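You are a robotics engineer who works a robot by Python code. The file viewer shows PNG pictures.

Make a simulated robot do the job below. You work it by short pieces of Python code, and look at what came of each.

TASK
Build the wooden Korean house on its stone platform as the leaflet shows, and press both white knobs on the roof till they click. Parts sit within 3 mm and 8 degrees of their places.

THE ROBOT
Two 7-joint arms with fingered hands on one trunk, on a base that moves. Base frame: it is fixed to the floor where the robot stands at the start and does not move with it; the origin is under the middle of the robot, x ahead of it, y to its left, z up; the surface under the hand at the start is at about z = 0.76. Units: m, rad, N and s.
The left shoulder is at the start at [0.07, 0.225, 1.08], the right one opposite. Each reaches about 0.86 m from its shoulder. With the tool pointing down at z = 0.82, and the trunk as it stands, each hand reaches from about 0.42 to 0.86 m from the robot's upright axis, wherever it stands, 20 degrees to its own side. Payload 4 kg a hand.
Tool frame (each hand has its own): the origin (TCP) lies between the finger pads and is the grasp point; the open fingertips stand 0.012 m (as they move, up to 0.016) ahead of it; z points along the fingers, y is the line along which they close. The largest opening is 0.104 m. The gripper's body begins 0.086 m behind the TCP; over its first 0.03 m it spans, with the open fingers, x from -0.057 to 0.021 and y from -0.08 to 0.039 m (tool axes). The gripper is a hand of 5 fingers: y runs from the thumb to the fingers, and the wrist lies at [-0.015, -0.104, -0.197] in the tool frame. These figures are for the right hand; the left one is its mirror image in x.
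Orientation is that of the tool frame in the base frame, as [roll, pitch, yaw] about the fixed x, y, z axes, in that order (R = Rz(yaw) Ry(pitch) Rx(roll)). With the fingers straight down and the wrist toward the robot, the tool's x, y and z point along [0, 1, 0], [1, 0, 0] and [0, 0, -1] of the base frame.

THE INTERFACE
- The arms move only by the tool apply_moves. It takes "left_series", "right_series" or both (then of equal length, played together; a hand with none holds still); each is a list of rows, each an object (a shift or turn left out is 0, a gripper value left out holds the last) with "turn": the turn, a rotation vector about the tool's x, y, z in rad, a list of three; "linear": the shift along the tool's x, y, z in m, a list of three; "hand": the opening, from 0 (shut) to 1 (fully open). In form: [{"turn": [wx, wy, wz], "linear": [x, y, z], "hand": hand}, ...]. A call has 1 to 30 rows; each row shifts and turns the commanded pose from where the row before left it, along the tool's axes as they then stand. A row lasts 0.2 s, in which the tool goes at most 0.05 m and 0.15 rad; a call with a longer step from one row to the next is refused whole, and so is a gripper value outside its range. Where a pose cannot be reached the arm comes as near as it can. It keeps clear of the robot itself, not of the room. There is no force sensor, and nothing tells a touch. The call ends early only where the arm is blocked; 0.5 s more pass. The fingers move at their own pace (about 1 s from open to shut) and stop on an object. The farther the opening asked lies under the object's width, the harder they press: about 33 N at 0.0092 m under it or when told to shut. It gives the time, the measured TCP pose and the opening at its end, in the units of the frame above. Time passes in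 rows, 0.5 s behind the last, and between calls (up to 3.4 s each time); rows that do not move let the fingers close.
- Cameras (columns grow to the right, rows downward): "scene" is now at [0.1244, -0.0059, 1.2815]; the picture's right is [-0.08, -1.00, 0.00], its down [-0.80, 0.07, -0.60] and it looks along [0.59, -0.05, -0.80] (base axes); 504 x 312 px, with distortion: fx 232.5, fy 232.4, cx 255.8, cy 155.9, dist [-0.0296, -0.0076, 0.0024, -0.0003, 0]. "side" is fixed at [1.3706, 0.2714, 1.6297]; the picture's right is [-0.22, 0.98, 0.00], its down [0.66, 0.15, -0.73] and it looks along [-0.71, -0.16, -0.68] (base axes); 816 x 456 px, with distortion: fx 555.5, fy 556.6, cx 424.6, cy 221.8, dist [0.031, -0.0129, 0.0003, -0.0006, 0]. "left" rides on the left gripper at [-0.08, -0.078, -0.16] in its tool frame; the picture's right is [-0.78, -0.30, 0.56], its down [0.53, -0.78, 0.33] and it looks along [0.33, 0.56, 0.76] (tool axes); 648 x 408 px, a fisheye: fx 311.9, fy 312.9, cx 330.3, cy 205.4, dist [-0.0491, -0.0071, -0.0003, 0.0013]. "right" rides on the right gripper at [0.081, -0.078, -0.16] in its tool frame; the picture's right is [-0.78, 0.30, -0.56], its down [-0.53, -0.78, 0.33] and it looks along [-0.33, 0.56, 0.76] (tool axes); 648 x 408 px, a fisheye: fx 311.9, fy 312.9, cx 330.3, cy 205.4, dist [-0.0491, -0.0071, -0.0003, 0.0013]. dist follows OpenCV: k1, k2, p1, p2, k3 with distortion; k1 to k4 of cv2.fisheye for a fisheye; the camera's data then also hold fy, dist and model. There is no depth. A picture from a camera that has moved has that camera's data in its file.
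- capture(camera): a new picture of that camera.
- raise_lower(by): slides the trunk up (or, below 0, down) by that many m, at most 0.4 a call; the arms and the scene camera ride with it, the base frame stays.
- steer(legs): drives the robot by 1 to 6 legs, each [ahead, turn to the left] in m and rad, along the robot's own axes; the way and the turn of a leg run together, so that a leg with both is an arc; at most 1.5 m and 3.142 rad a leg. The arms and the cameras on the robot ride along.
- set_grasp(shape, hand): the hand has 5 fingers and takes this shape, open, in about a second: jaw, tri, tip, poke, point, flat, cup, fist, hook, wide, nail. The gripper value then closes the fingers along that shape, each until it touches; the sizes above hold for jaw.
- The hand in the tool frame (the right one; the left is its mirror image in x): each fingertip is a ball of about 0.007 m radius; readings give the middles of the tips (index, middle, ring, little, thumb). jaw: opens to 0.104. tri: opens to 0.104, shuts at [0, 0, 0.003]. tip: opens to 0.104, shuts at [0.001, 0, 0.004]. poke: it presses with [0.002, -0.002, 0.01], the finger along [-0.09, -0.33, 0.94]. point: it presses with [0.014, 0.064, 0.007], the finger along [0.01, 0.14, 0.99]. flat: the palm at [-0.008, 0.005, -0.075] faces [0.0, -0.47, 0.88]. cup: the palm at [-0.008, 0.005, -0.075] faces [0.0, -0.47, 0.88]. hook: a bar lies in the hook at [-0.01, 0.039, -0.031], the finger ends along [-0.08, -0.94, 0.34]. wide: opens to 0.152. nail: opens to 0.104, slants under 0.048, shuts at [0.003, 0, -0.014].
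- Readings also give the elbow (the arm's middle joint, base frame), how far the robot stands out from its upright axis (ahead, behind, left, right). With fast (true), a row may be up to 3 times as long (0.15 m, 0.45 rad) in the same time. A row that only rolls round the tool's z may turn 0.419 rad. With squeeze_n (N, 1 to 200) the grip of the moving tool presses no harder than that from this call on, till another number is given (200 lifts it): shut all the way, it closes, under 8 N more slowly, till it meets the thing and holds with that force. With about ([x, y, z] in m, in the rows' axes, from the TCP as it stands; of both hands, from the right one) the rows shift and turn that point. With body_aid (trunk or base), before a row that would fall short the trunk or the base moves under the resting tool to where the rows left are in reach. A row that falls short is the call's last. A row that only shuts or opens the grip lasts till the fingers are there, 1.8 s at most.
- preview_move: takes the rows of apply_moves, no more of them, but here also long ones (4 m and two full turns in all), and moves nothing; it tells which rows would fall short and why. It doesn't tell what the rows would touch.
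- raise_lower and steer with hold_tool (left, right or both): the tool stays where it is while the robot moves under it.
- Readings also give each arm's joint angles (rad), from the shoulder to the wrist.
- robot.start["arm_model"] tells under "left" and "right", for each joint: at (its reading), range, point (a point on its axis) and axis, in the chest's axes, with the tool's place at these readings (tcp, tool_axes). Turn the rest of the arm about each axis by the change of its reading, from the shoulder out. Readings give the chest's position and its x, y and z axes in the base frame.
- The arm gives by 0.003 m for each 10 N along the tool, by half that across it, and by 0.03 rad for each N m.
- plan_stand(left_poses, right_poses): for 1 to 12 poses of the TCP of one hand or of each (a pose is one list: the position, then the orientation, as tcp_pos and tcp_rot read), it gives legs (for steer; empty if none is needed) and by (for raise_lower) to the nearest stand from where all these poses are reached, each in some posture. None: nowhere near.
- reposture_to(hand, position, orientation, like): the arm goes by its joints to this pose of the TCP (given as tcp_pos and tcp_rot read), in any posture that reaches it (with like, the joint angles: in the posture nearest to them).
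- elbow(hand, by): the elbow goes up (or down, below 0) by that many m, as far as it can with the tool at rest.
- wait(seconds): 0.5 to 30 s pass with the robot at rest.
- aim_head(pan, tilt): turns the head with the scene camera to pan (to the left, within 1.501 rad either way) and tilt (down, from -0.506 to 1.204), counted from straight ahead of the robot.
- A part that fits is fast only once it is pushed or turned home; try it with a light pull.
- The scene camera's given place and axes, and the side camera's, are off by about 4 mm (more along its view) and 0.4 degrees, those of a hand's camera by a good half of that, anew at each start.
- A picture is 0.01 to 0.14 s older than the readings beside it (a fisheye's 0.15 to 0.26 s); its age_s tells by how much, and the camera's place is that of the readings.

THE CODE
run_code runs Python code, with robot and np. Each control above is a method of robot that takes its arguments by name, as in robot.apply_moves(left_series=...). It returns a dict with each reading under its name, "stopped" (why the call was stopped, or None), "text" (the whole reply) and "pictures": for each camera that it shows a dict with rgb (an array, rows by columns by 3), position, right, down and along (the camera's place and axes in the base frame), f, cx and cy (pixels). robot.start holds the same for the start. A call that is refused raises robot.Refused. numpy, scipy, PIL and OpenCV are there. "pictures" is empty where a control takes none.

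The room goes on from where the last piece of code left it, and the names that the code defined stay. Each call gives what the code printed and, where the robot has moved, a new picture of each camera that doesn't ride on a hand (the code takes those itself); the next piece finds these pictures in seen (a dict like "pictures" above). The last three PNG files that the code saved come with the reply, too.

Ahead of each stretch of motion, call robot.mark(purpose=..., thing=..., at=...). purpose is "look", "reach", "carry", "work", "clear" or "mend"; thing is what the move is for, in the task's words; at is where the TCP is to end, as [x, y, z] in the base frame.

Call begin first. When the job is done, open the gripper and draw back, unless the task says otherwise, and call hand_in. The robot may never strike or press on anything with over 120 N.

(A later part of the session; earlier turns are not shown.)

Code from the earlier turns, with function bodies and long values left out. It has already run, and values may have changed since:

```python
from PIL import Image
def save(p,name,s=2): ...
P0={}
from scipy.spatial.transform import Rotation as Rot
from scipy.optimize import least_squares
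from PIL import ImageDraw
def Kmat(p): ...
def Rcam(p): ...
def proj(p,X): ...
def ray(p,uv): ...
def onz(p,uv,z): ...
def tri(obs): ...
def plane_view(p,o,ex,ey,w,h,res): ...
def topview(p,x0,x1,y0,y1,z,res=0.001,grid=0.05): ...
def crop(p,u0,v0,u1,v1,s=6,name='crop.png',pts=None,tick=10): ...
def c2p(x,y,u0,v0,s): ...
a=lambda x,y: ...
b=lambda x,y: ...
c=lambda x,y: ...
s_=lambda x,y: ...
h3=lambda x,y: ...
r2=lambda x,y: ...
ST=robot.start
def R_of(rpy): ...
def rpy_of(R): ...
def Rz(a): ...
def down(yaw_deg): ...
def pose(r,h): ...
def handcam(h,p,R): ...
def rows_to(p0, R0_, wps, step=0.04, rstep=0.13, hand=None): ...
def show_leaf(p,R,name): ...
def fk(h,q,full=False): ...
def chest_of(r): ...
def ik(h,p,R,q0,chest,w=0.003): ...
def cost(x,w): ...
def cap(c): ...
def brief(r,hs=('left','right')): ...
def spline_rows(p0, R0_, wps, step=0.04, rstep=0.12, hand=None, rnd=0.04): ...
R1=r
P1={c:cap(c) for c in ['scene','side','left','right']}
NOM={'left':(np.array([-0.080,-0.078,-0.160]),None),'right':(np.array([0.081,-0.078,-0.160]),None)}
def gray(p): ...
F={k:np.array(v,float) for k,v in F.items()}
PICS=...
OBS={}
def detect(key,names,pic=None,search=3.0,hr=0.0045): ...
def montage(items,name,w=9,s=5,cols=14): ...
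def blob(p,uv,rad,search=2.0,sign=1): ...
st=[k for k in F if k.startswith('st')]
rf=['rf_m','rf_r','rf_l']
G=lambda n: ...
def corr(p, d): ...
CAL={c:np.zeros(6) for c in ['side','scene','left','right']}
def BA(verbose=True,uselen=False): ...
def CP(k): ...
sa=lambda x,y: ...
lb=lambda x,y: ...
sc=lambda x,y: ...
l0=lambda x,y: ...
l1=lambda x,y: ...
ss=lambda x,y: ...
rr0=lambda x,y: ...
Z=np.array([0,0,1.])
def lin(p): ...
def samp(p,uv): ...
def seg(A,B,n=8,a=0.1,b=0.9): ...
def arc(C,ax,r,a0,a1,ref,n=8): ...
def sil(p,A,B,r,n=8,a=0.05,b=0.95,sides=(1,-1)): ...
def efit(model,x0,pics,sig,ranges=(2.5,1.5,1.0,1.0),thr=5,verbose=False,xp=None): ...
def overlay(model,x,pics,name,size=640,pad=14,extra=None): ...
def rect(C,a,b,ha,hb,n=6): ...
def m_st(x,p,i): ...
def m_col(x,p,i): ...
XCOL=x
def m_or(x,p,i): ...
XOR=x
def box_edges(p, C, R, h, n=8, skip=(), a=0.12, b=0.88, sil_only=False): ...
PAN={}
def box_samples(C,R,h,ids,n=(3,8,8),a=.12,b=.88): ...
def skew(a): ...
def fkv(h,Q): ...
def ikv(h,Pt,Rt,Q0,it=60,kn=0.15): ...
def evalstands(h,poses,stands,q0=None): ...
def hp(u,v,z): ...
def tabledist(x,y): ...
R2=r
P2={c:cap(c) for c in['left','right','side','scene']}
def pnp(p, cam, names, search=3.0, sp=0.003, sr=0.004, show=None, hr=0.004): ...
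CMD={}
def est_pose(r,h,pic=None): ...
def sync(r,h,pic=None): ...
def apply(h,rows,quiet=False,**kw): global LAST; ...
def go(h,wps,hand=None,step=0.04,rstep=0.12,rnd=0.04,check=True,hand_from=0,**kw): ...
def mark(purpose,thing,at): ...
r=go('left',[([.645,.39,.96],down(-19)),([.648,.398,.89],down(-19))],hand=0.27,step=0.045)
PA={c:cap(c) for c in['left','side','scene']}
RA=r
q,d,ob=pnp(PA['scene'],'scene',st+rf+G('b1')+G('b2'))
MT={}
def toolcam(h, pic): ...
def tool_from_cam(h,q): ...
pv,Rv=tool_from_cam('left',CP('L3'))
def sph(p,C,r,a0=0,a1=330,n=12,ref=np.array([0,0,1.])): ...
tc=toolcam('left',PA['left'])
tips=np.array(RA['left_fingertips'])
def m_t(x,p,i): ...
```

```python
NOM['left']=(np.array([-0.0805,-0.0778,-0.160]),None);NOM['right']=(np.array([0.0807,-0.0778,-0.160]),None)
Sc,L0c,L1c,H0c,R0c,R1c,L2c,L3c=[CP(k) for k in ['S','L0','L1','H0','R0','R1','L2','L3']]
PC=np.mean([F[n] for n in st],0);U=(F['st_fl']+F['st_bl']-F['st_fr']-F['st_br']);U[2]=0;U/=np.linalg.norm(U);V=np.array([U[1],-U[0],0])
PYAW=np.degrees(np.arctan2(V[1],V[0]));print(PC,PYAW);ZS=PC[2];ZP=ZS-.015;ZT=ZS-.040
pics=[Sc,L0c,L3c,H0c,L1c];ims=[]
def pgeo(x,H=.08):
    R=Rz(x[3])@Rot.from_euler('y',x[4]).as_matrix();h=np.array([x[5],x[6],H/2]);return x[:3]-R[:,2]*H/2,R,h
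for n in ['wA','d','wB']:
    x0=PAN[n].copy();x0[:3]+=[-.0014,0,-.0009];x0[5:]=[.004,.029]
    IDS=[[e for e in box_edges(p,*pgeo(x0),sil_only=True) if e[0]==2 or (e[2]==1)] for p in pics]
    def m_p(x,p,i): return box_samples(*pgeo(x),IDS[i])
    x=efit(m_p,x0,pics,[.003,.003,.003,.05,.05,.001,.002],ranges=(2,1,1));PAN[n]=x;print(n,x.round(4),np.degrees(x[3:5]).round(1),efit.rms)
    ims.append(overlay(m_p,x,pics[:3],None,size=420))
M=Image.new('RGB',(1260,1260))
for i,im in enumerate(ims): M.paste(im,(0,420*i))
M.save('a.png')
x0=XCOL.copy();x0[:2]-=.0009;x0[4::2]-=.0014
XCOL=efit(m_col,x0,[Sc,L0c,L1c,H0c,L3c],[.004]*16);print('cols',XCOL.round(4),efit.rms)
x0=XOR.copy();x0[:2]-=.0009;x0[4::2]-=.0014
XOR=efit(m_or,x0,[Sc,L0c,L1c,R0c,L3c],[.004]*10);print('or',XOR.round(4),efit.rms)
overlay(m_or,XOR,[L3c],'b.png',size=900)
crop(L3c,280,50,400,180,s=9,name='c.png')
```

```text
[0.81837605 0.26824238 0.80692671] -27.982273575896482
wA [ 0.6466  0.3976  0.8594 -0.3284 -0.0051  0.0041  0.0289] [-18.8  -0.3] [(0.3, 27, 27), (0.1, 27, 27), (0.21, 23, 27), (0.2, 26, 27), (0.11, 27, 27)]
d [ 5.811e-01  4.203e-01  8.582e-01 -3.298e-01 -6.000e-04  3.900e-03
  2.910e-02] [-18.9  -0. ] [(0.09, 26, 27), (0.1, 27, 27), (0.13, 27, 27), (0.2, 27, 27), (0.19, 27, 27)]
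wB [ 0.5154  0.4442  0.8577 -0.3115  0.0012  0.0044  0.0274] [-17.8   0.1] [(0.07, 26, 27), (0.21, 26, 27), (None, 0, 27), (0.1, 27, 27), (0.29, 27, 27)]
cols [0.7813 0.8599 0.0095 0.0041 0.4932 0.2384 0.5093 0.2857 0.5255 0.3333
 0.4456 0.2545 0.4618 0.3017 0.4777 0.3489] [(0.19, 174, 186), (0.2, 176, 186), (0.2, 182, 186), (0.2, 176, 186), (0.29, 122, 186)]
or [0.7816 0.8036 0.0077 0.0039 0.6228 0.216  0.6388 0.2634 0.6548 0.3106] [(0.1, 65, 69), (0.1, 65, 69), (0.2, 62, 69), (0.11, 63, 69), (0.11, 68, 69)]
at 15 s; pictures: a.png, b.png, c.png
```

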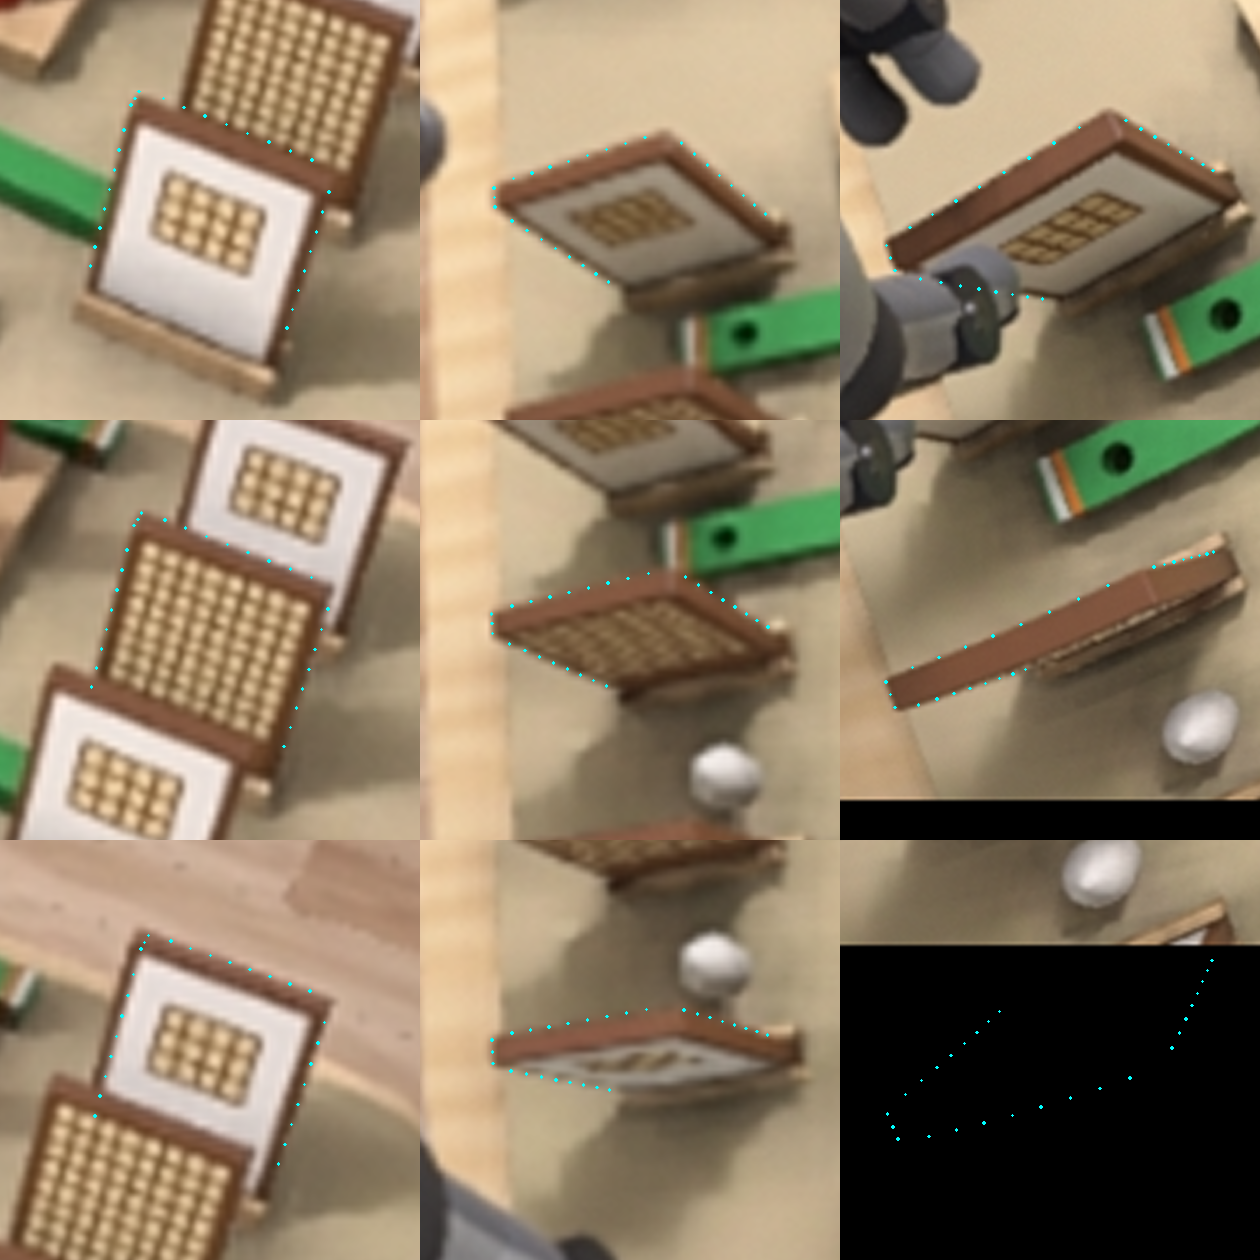

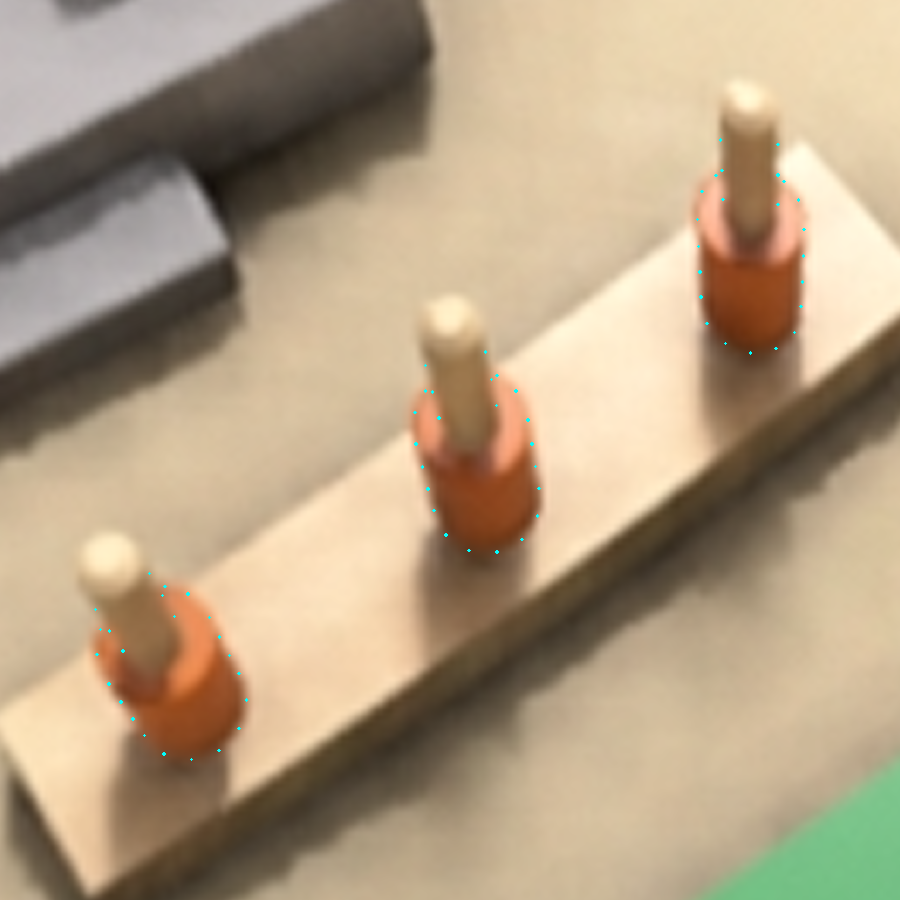

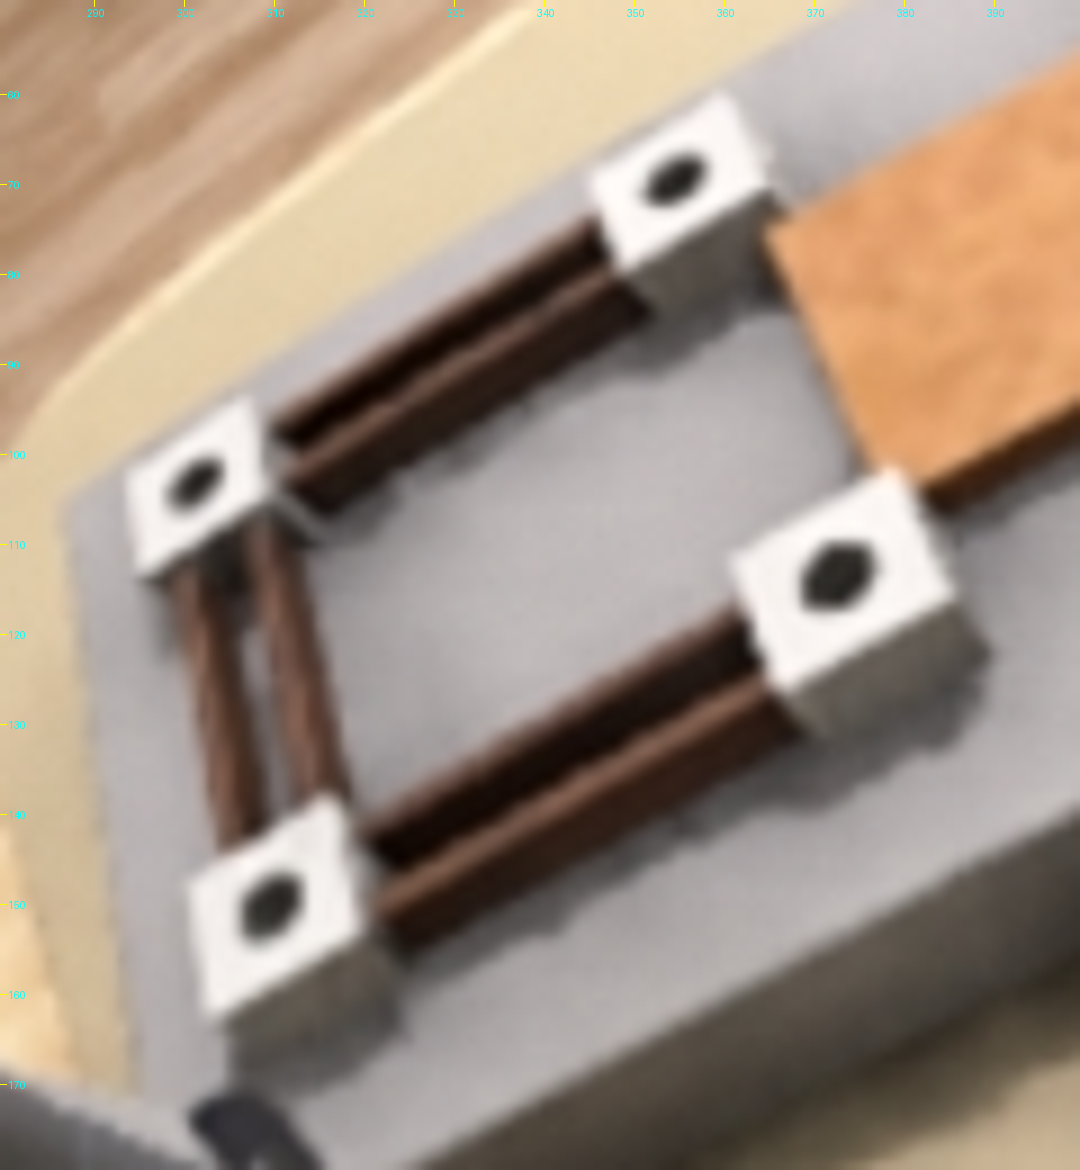

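```python
def hp(u,v,z): return PC*[1,1,0]+U*u+V*v+Z*z
pv,Rv=tool_from_cam('left',CP('L3'));print(pv.round(4))
CMD['left']=(pv,CMD['left'][1])
def grip(h,val,n=None,rows=1):
    kw={} if n is None else {'squeeze_n':n}
    r=apply(h,[{'hand':float(val)}]*rows,**kw);print('  tips',r[h+'_fingertips']);return r
Rg=down(-18.9);pg=np.array([.6470,.3977,.8495])+Rg[:,1]*.0008
mark('reach','window wall panel',pg)
r=go('left',[(pg,Rg)],step=0.02)
r=grip('left',0.0,n=12)
PG={c:cap(c) for c in['left','side']}
if 0.003<r['left_opening']<0.011:
    ph=hp(.0425,.0425,.897)
    mark('carry','window wall panel',hp(.0425,.0425,.8745))
    r=go('left',[(pg+Z*.012,Rg)],step=0.006,rnd=0,check=False) if False else r
    rows=spline_rows(*CMD['left'],[(pg+Z*.016,Rg)],step=.008,rnd=0)
    rows+=spline_rows(pg+Z*.016,Rg,[(pg+Z*.065+Rg[:,1]*.01,Rg),(ph+Z*.025,down(PYAW)),(ph,down(PYAW))],step=.03,rnd=.02)
    print(robot.preview_move(left_series=rows)['text'][:200])
    r=apply('left',rows)
    PA={c:cap(c) for c in['left','side','scene']};RA=r
    save(PA['left'],'a.png');crop(PA['side'],420,250,620,450,s=6,name='b.png',tick=20)
crop(PG['left'],250,150,480,380,s=4,name='c.png')
```

```text
[0.646  0.3979 0.8864]
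t 16.3 cmd [0.6478 0.3974 0.8495] dev(mm) [0.  1.5 1.9] rot(mrad) [ 1.  1. -4.] open 0.0294 stopped None q [-0.33, 0.48, 1.06, 1.49, 0.98, -1.27, -0.81]
t 18.2 cmd [0.6478 0.3974 0.8495] dev(mm) [0.2 1.6 2.4] rot(mrad) [ 3. -1. -4.] open 0.0039 stopped None q [-0.33, 0.48, 1.06, 1.49, 0.98, -1.27, -0.81]
  tips [[-0.0084, 0.0063, 0.0041], [0.0082, 0.0056, 0.0048], [0.025, -0.007, -0.0597], [0.0361, -0.0077, -0.0663], [-0.0005, -0.0117, 0.0019]]
every row is in reach
left fingertips at the last pose, as now bent (base frame): [[0.878, 0.277, 0.896], [0.886, 0.291, 0.896], [0.882, 0.311, 0.962], [0.887, 0.322, 0.968], [0.866, 0.291, 0.898]]
t 21.8 cmd [0.8758 0.2858 0.897 ] dev(mm) [1.  1.1 2. ] rot(mrad) [-4.  3.  2.] open 0.0035 stopped None q [0.48, 0.8, 0.39, 0.8, 0.88, -1.16, -0.82]
at 22 s; pictures: scene, side, a.png, b.png, c.png
```

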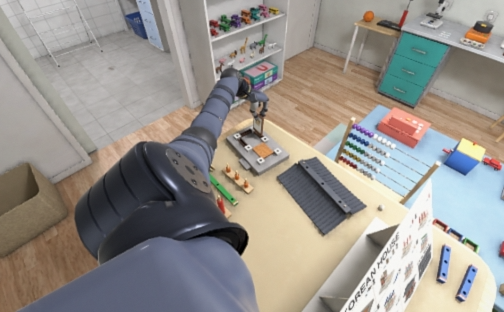

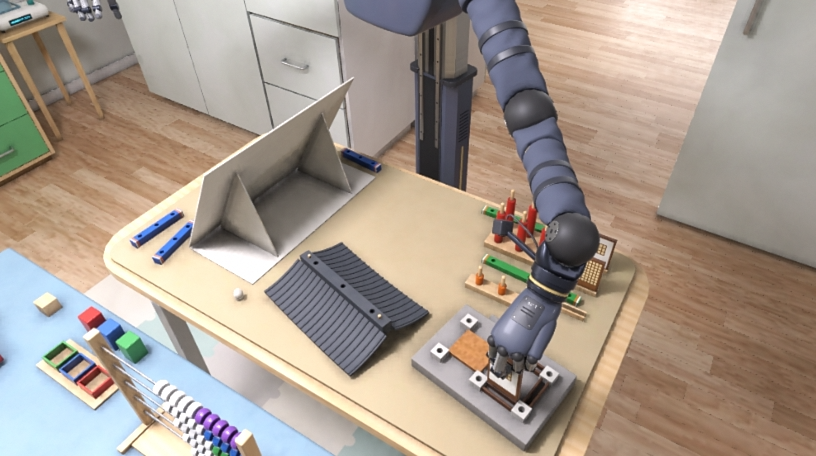

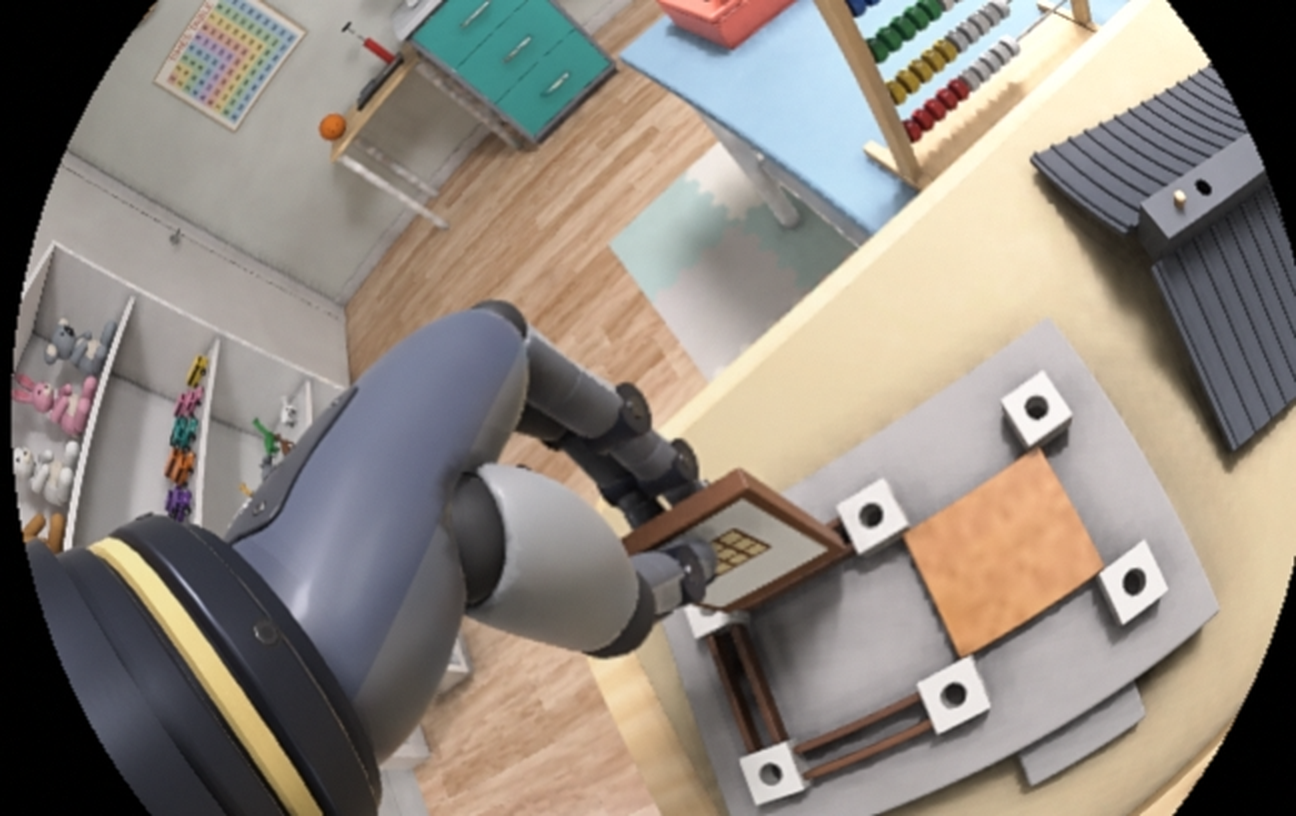

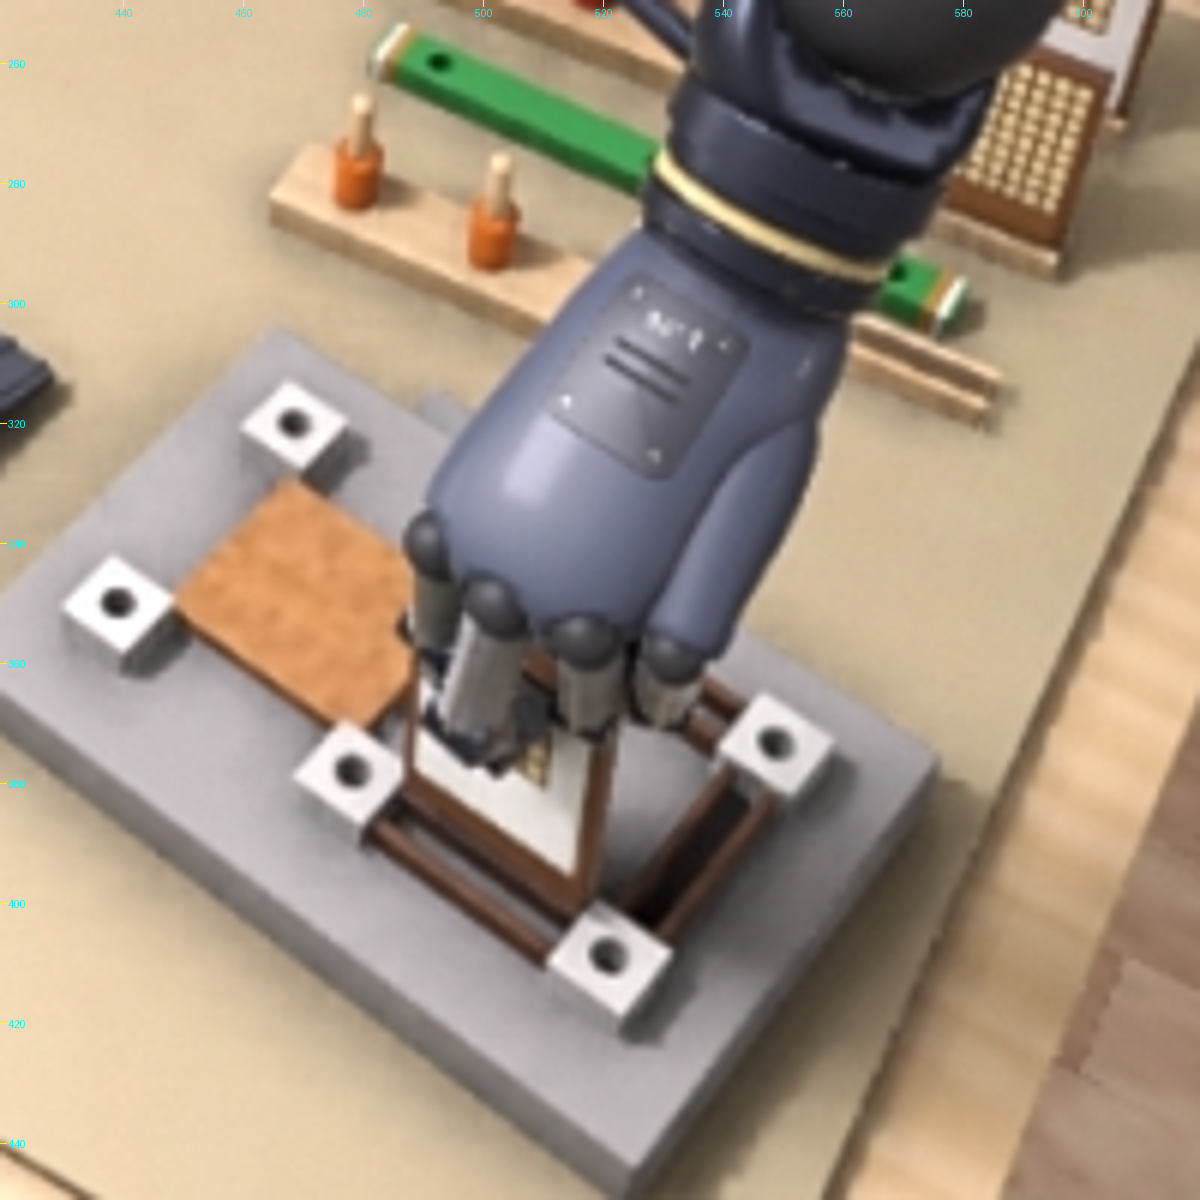

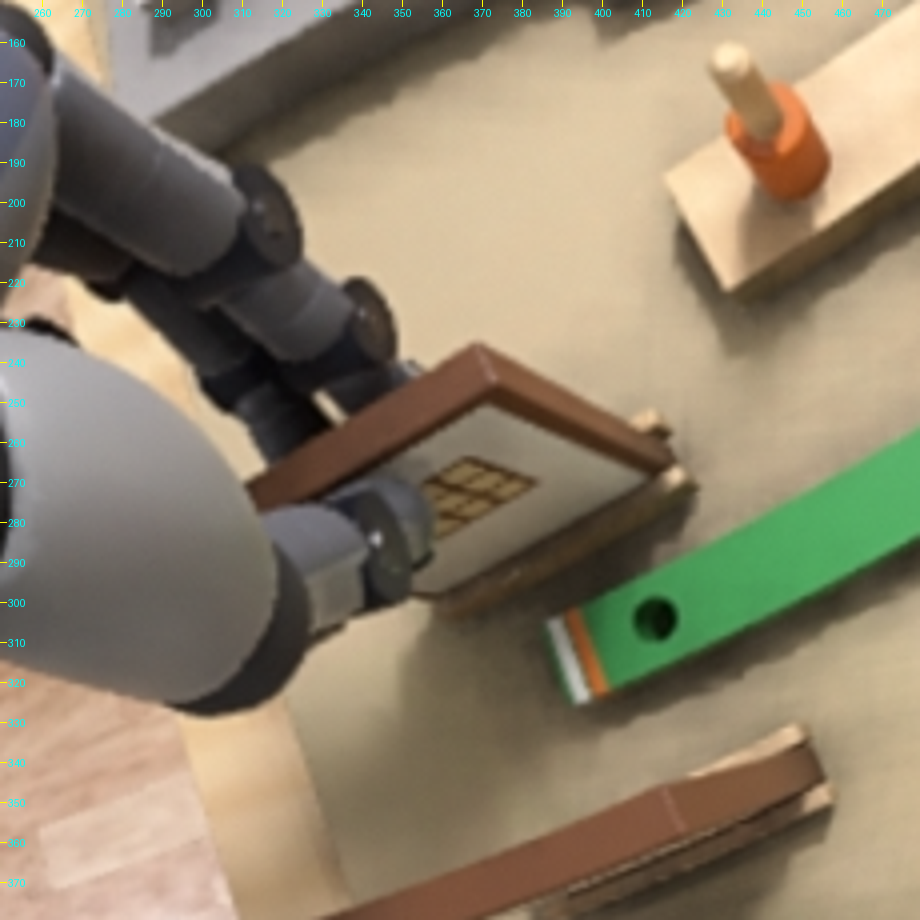

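```python
RH=0.0047
def plat_edges(names,holes=True):
    o=[]
    for n in names:
        o.append(rect(F[n],U,V,.012,.012,4))
        if holes: o.append(arc(F[n],Z,RH,0,330,U,12))
    return np.concatenate(o)
def cam_by_edges(q,E,sp=.003,sr=.005,ranges=(3,1.5,1,1),show=None):
    c=q['position']
    def m(x,p,i):
        R=Rot.from_rotvec(x[3:]).as_matrix();return np.c_[(E[:,:3]-c)@R.T+c+x[:3],E[:,3:]@R.T]
    x=efit(m,np.zeros(6),[q],[sp]*3+[sr]*3,ranges=ranges,thr=10)
    if show: overlay(m,x,[q],show,size=900)
    R=Rot.from_rotvec(x[3:]).as_matrix();q2=dict(q);q2['position']=c-R.T@x[:3];q2['right'],q2['down'],q2['along']=Rcam(q)@R
    cam_by_edges.info='cam shift %s turn %s %s'%(((q2['position']-c)*1000).round(1),(-x[3:]*1000).round(1),efit.rms);return q2
q0=corr(PA['left'],CAL['left'])
lq=cam_by_edges(q0,plat_edges(['st_fl','st_fm','st_fr','st_bm','st_br']),show='a.png');print(cam_by_edges.info)
def m_h(x,p,i): return np.concatenate([np.r_[arc(F[n],Z,x[0],0,330,U,12),rect(F[n],U,V,x[1],x[1],4)] for n in ['st_fl','st_fm','st_fr','st_bm','st_br']])
print('hole r, stone half',efit(m_h,[.0047,.012],[lq],[.001,.001]))
sq=corr(PA['side'],CAL['side']);s2=cam_by_edges(sq,plat_edges(['st_fl','st_fr','st_bm','st_br','st_bl']));print('side',cam_by_edges.info)
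pv,Rv=tool_from_cam('left',lq);print('tcp',pv.round(4),CMD['left'][0].round(4),Rot.from_matrix(Rv@CMD['left'][1].T).as_rotvec().round(4))
# panel pose: x = bottom centre (3), rotvec (3) about base frame, applied to the groove frame
def panel_geo(x,Rn,H=.091):
    R=Rot.from_rotvec(x[3:6]).as_matrix()@Rn;H=x[6] if len(x)>6 else H
    return x[:3]+R[:,2]*H/2,R,np.array([.004,.029,H/2])
Rn=Rz(np.radians(PYAW))
x0=np.r_[pv-Z*.0835-V*.002,0,0,0,.091]
def mk_panel(Rn,spec):
    def m(x,p,i):
        C,R,h=panel_geo(x,Rn);o=[]
        for (ax,sj,sk),a,b,n in spec[i]:
            j,k=[(1,2),(0,2),(0,1)][ax];c=C+R[:,j]*sj*h[j]+R[:,k]*sk*h[k];o.append(seg(c-R[:,ax]*h[ax],c+R[:,ax]*h[ax],n,a,b))
        return np.concatenate(o)
    return m
allspec=[[(e,0,1,12) for e in box_edges(p,*panel_geo(x0,Rn))] for p in(lq,sq)]
print([[s[0] for s in a] for a in allspec])
overlay(mk_panel(Rn,allspec),x0,[lq,sq],'b.png',size=750)
overlay(lambda x,p,i:mk_panel(Rn,allspec)(x,p,i)[:1]*0+np.r_[x0[:3]+Z*.04,0,0,1],x0,[lq,sq],'c.png',size=750,pad=62)
```

```text
cam shift [0.2 0.3 1.8] turn [-1.6  2.1 -1.2] [(0.2, 137, 140)]
hole r, stone half [0.0052265  0.01205933]
side cam shift [ 0.3 -1.2 -0.9] turn [ 0.8  0.6 -0.2] [(0.1, 140, 140)]
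tcp [0.8762 0.2859 0.8997] [0.8758 0.2858 0.897 ] [-0.0057  0.0055 -0.0012]
[[(0, 1, 1), (0, -1, 1), (0, -1, -1), (1, 1, 1), (1, -1, 1), (1, -1, -1), (2, 1, -1), (2, -1, 1), (2, -1, -1)], [(0, 1, 1), (0, 1, -1), (0, -1, 1), (1, 1, 1), (1, 1, -1), (1, -1, 1), (2, 1, 1), (2, 1, -1), (2, -1, 1)]]
at 22 s; pictures: a.png, b.png, c.png
```

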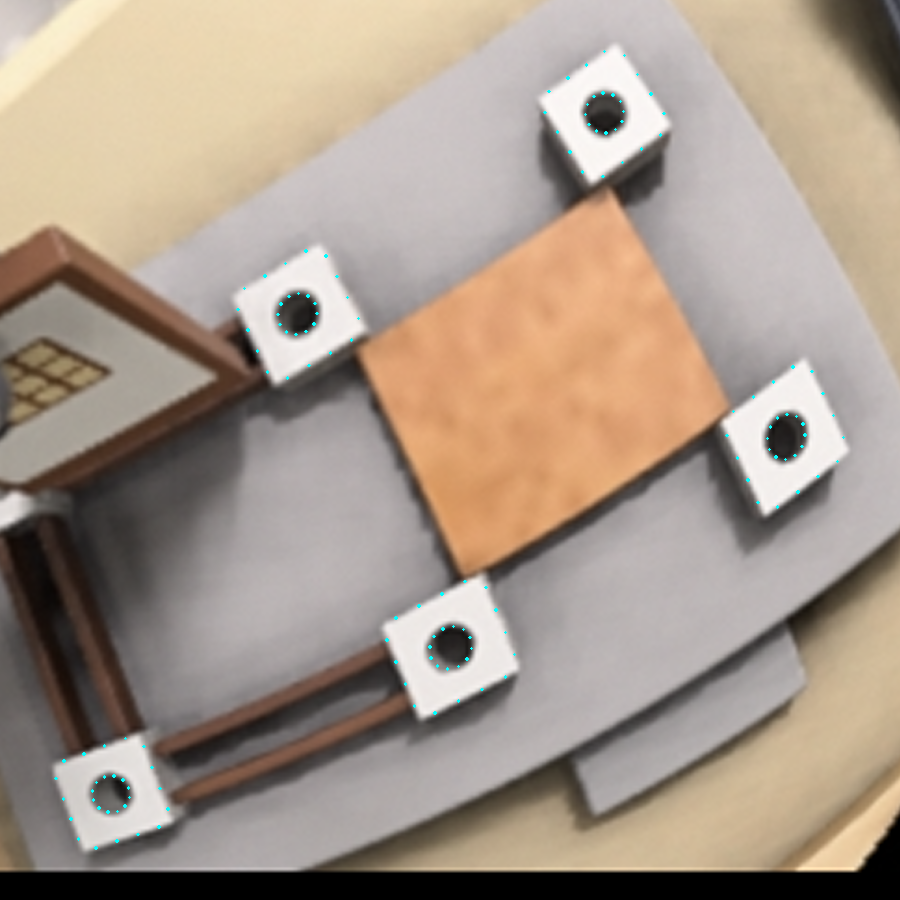

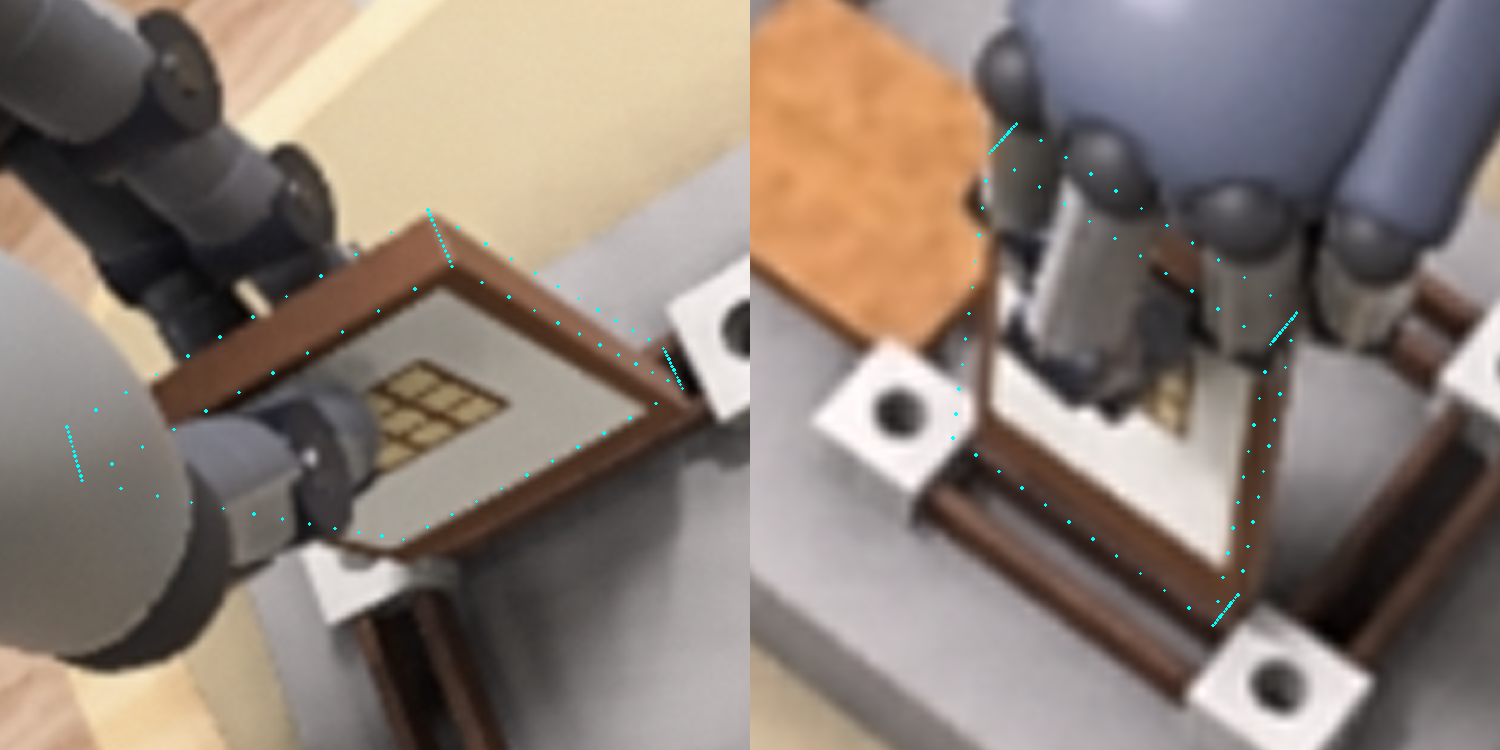

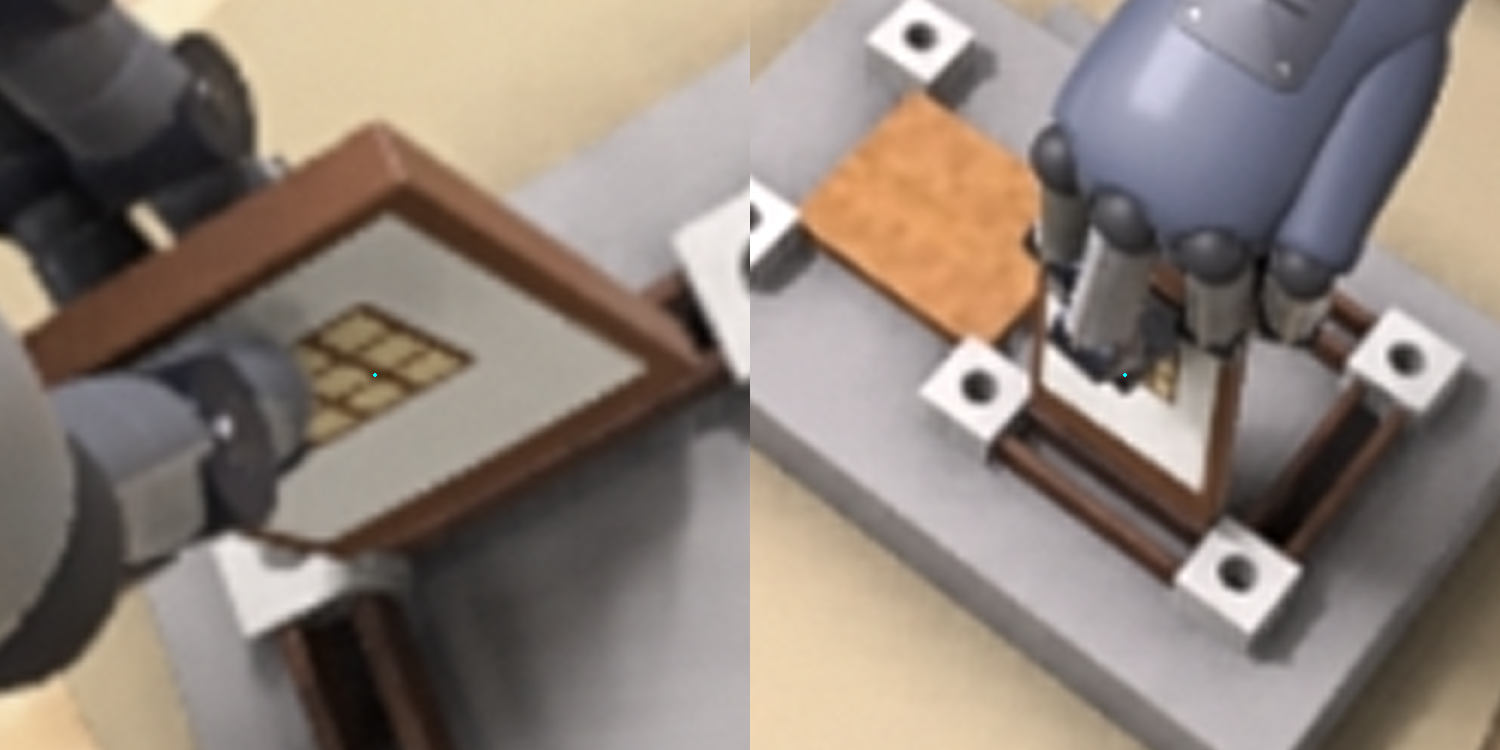

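```python
RH=0.0052
lq=cam_by_edges(q0,plat_edges(['st_fl','st_fm','st_fr','st_bm','st_br']));print(cam_by_edges.info)
sq=cam_by_edges(corr(PA['side'],CAL['side']),plat_edges(['st_fl','st_fr','st_bm','st_br','st_bl']));print('side',cam_by_edges.info)
def mk_panel(Rn,spec):
    # x: foot centre, rotvec, H, side border, top border, bottom border
    def m(x,p,i):
        C,R,h=panel_geo(x,Rn);o=[]
        for e,a,b,n in spec[i]:
            if e[0]=='in':
                f=C+R[:,0]*e[1]*h[0];y=h[1]-x[7];zt=h[2]-x[8];zb=-h[2]+x[9];P=lambda yy,zz:f+R[:,1]*yy+R[:,2]*zz
                A,B={'t':(P(-y,zt),P(y,zt)),'b':(P(-y,zb),P(y,zb)),'-':(P(-y,zb),P(-y,zt)),'+':(P(y,zb),P(y,zt))}[e[2]];o.append(seg(A,B,n,a,b))
            else:
                ax,sj,sk=e;j,k=[(1,2),(0,2),(0,1)][ax];c=C+R[:,j]*sj*h[j]+R[:,k]*sk*h[k];o.append(seg(c-R[:,ax]*h[ax],c+R[:,ax]*h[ax],n,a,b))
        return np.concatenate(o)
    return m
specL=[((1,1,1),.03,.7,12),((1,-1,1),.05,.6,6),((2,1,-1),.1,.95,12),((2,-1,1),.03,.25,4),((1,-1,-1),.1,.9,8),(('in',-1,'t'),.04,.5,8),(('in',-1,'-'),.05,.95,12),(('in',-1,'b'),.05,.95,12),(('in',-1,'+'),.03,.25,4)]
specS=[(('in',1,'b'),.08,.92,10),(('in',1,'+'),.08,.6,7),(('in',1,'-'),.05,.35,4),((2,-1,1),.05,.55,6),((2,1,-1),.08,.4,4),((1,1,-1),.1,.9,8)]
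mp=mk_panel(Rn,[specL,specS])
pv,Rv=tool_from_cam('left',lq)
x0=np.r_[pv-Z*.0835-V*.007,U*0.055,.091,.004,.004,.008]
x=efit(mp,x0,[lq,sq],[.004]*3+[.05]*3+[.002,.002,.002,.004],ranges=(3,2,1.5,1,1));print(efit.rms,'sd',efit.sd.round(4))
def rep_panel(x,foot):
    d=x[:3]-foot;print('foot off U,V (mm)',round(d@U*1000,2),round(d@V*1000,2),'z',x[2].round(4),'rot U,V,Z deg',np.degrees([x[3:6]@U,x[3:6]@V,x[5]]).round(2),x[6:].round(4))
rep_panel(x,hp(.0425,.0425,ZP));XP=x
overlay(mp,x,[lq,sq],'b.png',size=750)
```

```text
cam shift [0.  0.3 1.7] turn [-1.6  1.5 -1.3] [(0.1, 140, 140)]
side cam shift [ 0.7 -1.3 -0.7] turn [ 1.   0.8 -0.1] [(0.1, 140, 140)]
[(0.1, 77, 78), (0.11, 39, 39)] sd [0.0001 0.0001 0.0004 0.0019 0.0075 0.0031 0.0011 0.0001 0.0002 0.0004]
foot off U,V (mm) 1.2 -6.7 z 0.8127 rot U,V,Z deg [ 4.29 -0.12  0.43] [0.0906 0.0034 0.0036 0.0143]
at 22 s; pictures: b.png
```

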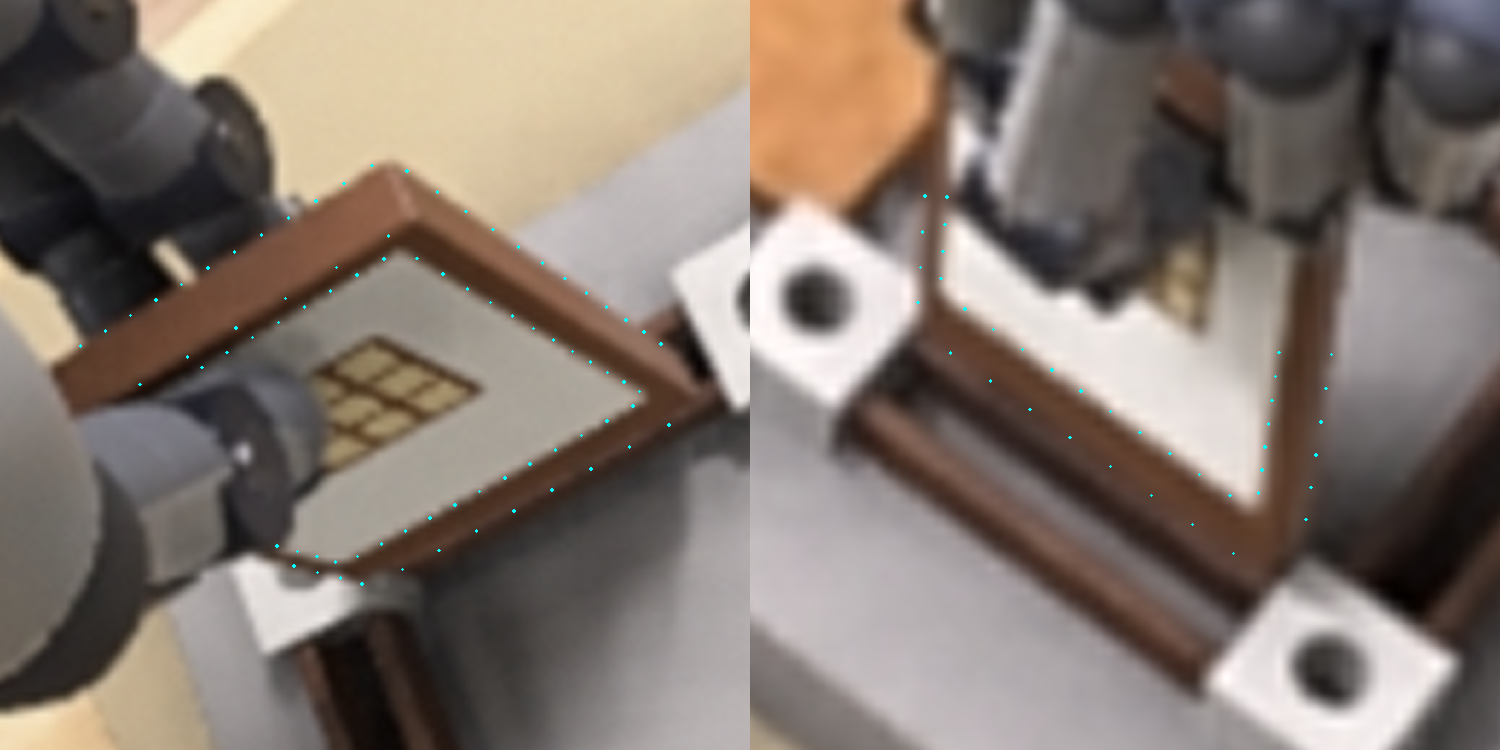

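```python
def retarget(h,ptrue,X,rv,target):
    Rc=Rot.from_rotvec(-np.array(rv)).as_matrix();p,R=CMD[h]
    return p+(Rc@(ptrue-X)+target-ptrue),Rc@R
def look_plat(h,names,snames,extra=()):
    global PA,lq,sq,pv,Rv
    PA={c:cap(c) for c in[h,'side']+list(extra)}
    lq=cam_by_edges(corr(PA[h],CAL[h]),plat_edges(names));print(h,cam_by_edges.info)
    sq=cam_by_edges(corr(PA['side'],CAL['side']),plat_edges(snames));print('side',cam_by_edges.info)
    pv,Rv=tool_from_cam(h,lq);print('tcp',pv.round(4),'minus cmd (mm)',((pv-CMD[h][0])*1000).round(1),(Rot.from_matrix(Rv@CMD[h][1].T).as_rotvec()*1000).round(1))
foot=hp(.0425,.0425,ZP)
p1,R1_=retarget('left',pv,XP[:3],XP[3:6],foot*[1,1,0]+Z*.8085)
r=go('left',[(p1,R1_)],step=.004,rstep=.03,check=False)
look_plat('left',['st_fl','st_fm','st_fr','st_bm','st_br'],['st_fl','st_fr','st_bm','st_br','st_bl'])
x0=np.r_[foot*[1,1,0]+Z*.8085,0,0,0,XP[6:]]
x=efit(mp,x0,[lq,sq],[.004]*3+[.05]*3+[.0005,.0003,.0003,.0005],ranges=(3,2,1.5,1,1));print(efit.rms,'sd',efit.sd.round(4));rep_panel(x,foot);XP=x
overlay(mp,x,[lq,sq],'b.png',size=750)
```

```text
t 22.8 cmd [0.8753 0.2845 0.8931] dev(mm) [1.1 1.2 1.3] rot(mrad) [-4.  1.  1.] open 0.0035 stopped None q [0.42, 0.77, 0.46, 0.85, 0.94, -1.11, -0.86]
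left cam shift [ 0.3 -0.5 -0.9] turn [ 7.5  0.7 -2.4] [(0.1, 135, 140)]
side cam shift [ 0.7 -1.4 -1. ] turn [ 0.9  0.9 -0.2] [(0.1, 140, 140)]
tcp [0.8765 0.2853 0.8942] minus cmd (mm) [1.1 0.8 1.1] [ 2.7  3.  -2.1]
[(0.1, 70, 78), (0.2, 37, 39)] sd [0.0002 0.0001 0.0004 0.0019 0.0055 0.0033 0.0004 0.0001 0.0002 0.0004]
foot off U,V (mm) 0.93 -0.46 z 0.8085 rot U,V,Z deg [ 0.21  0.24 -0.4 ] [0.0903 0.0035 0.0035 0.0145]
at 23 s; pictures: scene, side, b.png
```

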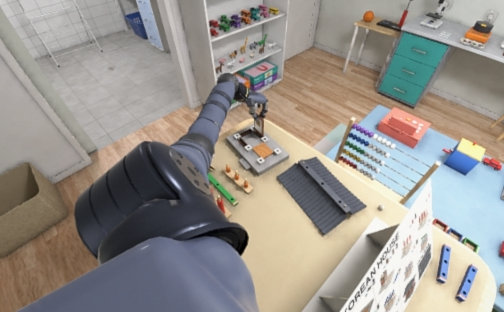

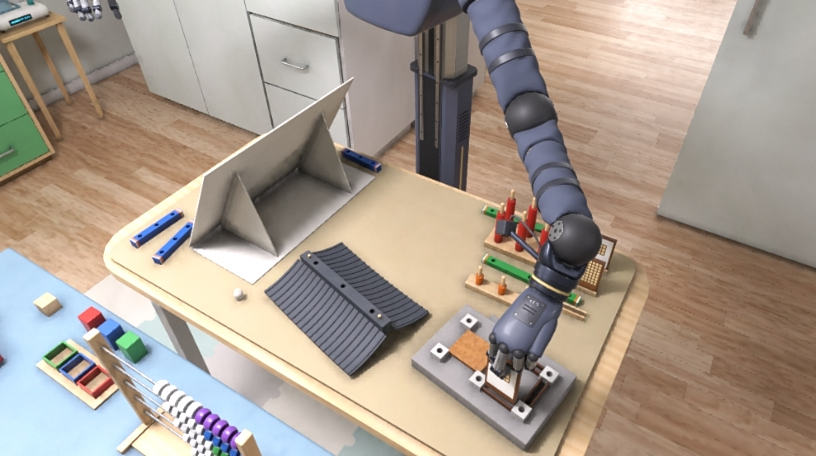

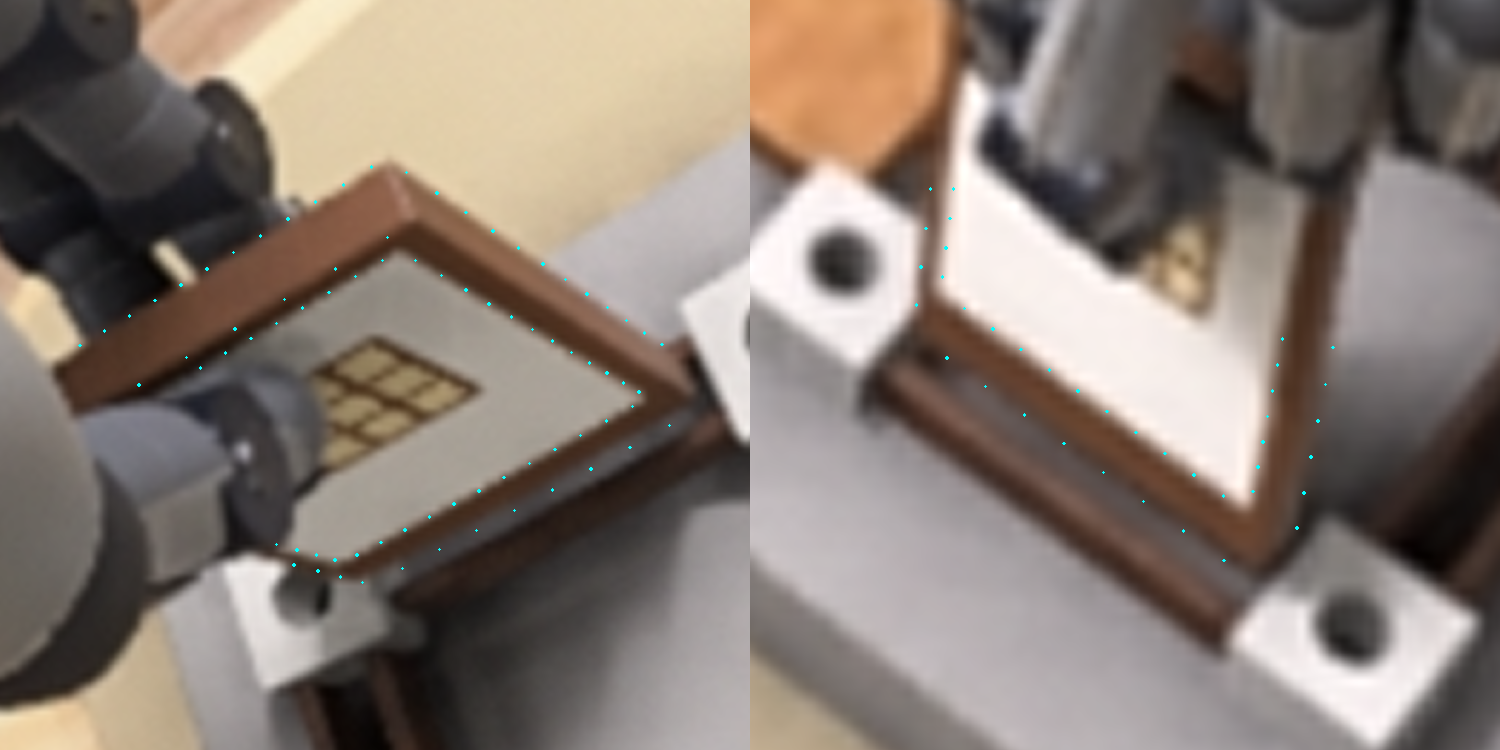

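```python
x0=XP.copy();x0[2]+=.0075;x0[6]-=.0055;x0[9]=.0065
x=efit(mp,x0,[lq,sq],[.004]*3+[.05]*3+[.004,.001,.001,.002],ranges=(2,1.5,1,1));print(efit.rms,'sd',efit.sd.round(4));rep_panel(x,foot);XP=x
overlay(mp,x,[lq,sq],'b.png',size=750)
# rails: outer half width, inner half width, height
def rail_edges(p,C,a,b,x,ids):
    o=[]
    for off,z in ids: o.append(seg(C+b*off(x)+Z*z(x)-a*.028,C+b*off(x)+Z*z(x)+a*.028,8))
    return np.concatenate(o)
ims=[Image.fromarray(plane_view(p,hp(.11,.065,z),-U,-V,600,650,0.0002)) for p in[lq,sq] for z in(ZP,ZP+.010)]
M=Image.new('RGB',(1200,1300))
for i,im in enumerate(ims):
    d=ImageDraw.Draw(im)
    for o in(-.005,.005):
        for v in(.0425,-.0425): d.line([(250,(.065-v-o)/.0002),(420,(.065-v-o)/.0002)],fill='cyan')
        d.line([((.025+o)/.0002,250),((.025+o)/.0002,400)],fill='cyan')
    M.paste(im,((i%2)*600,(i//2)*650))
M.save('c.png')
```

```text
[(0.11, 78, 78), (0.19, 35, 39)] sd [0.0002 0.0001 0.0004 0.0019 0.0094 0.0033 0.0012 0.0001 0.0002 0.0004]
foot off U,V (mm) 0.89 -0.64 z 0.8129 rot U,V,Z deg [ 1.13 -0.16 -0.47] [0.0839 0.0035 0.0037 0.01  ]
at 23 s; pictures: b.png, c.png
```

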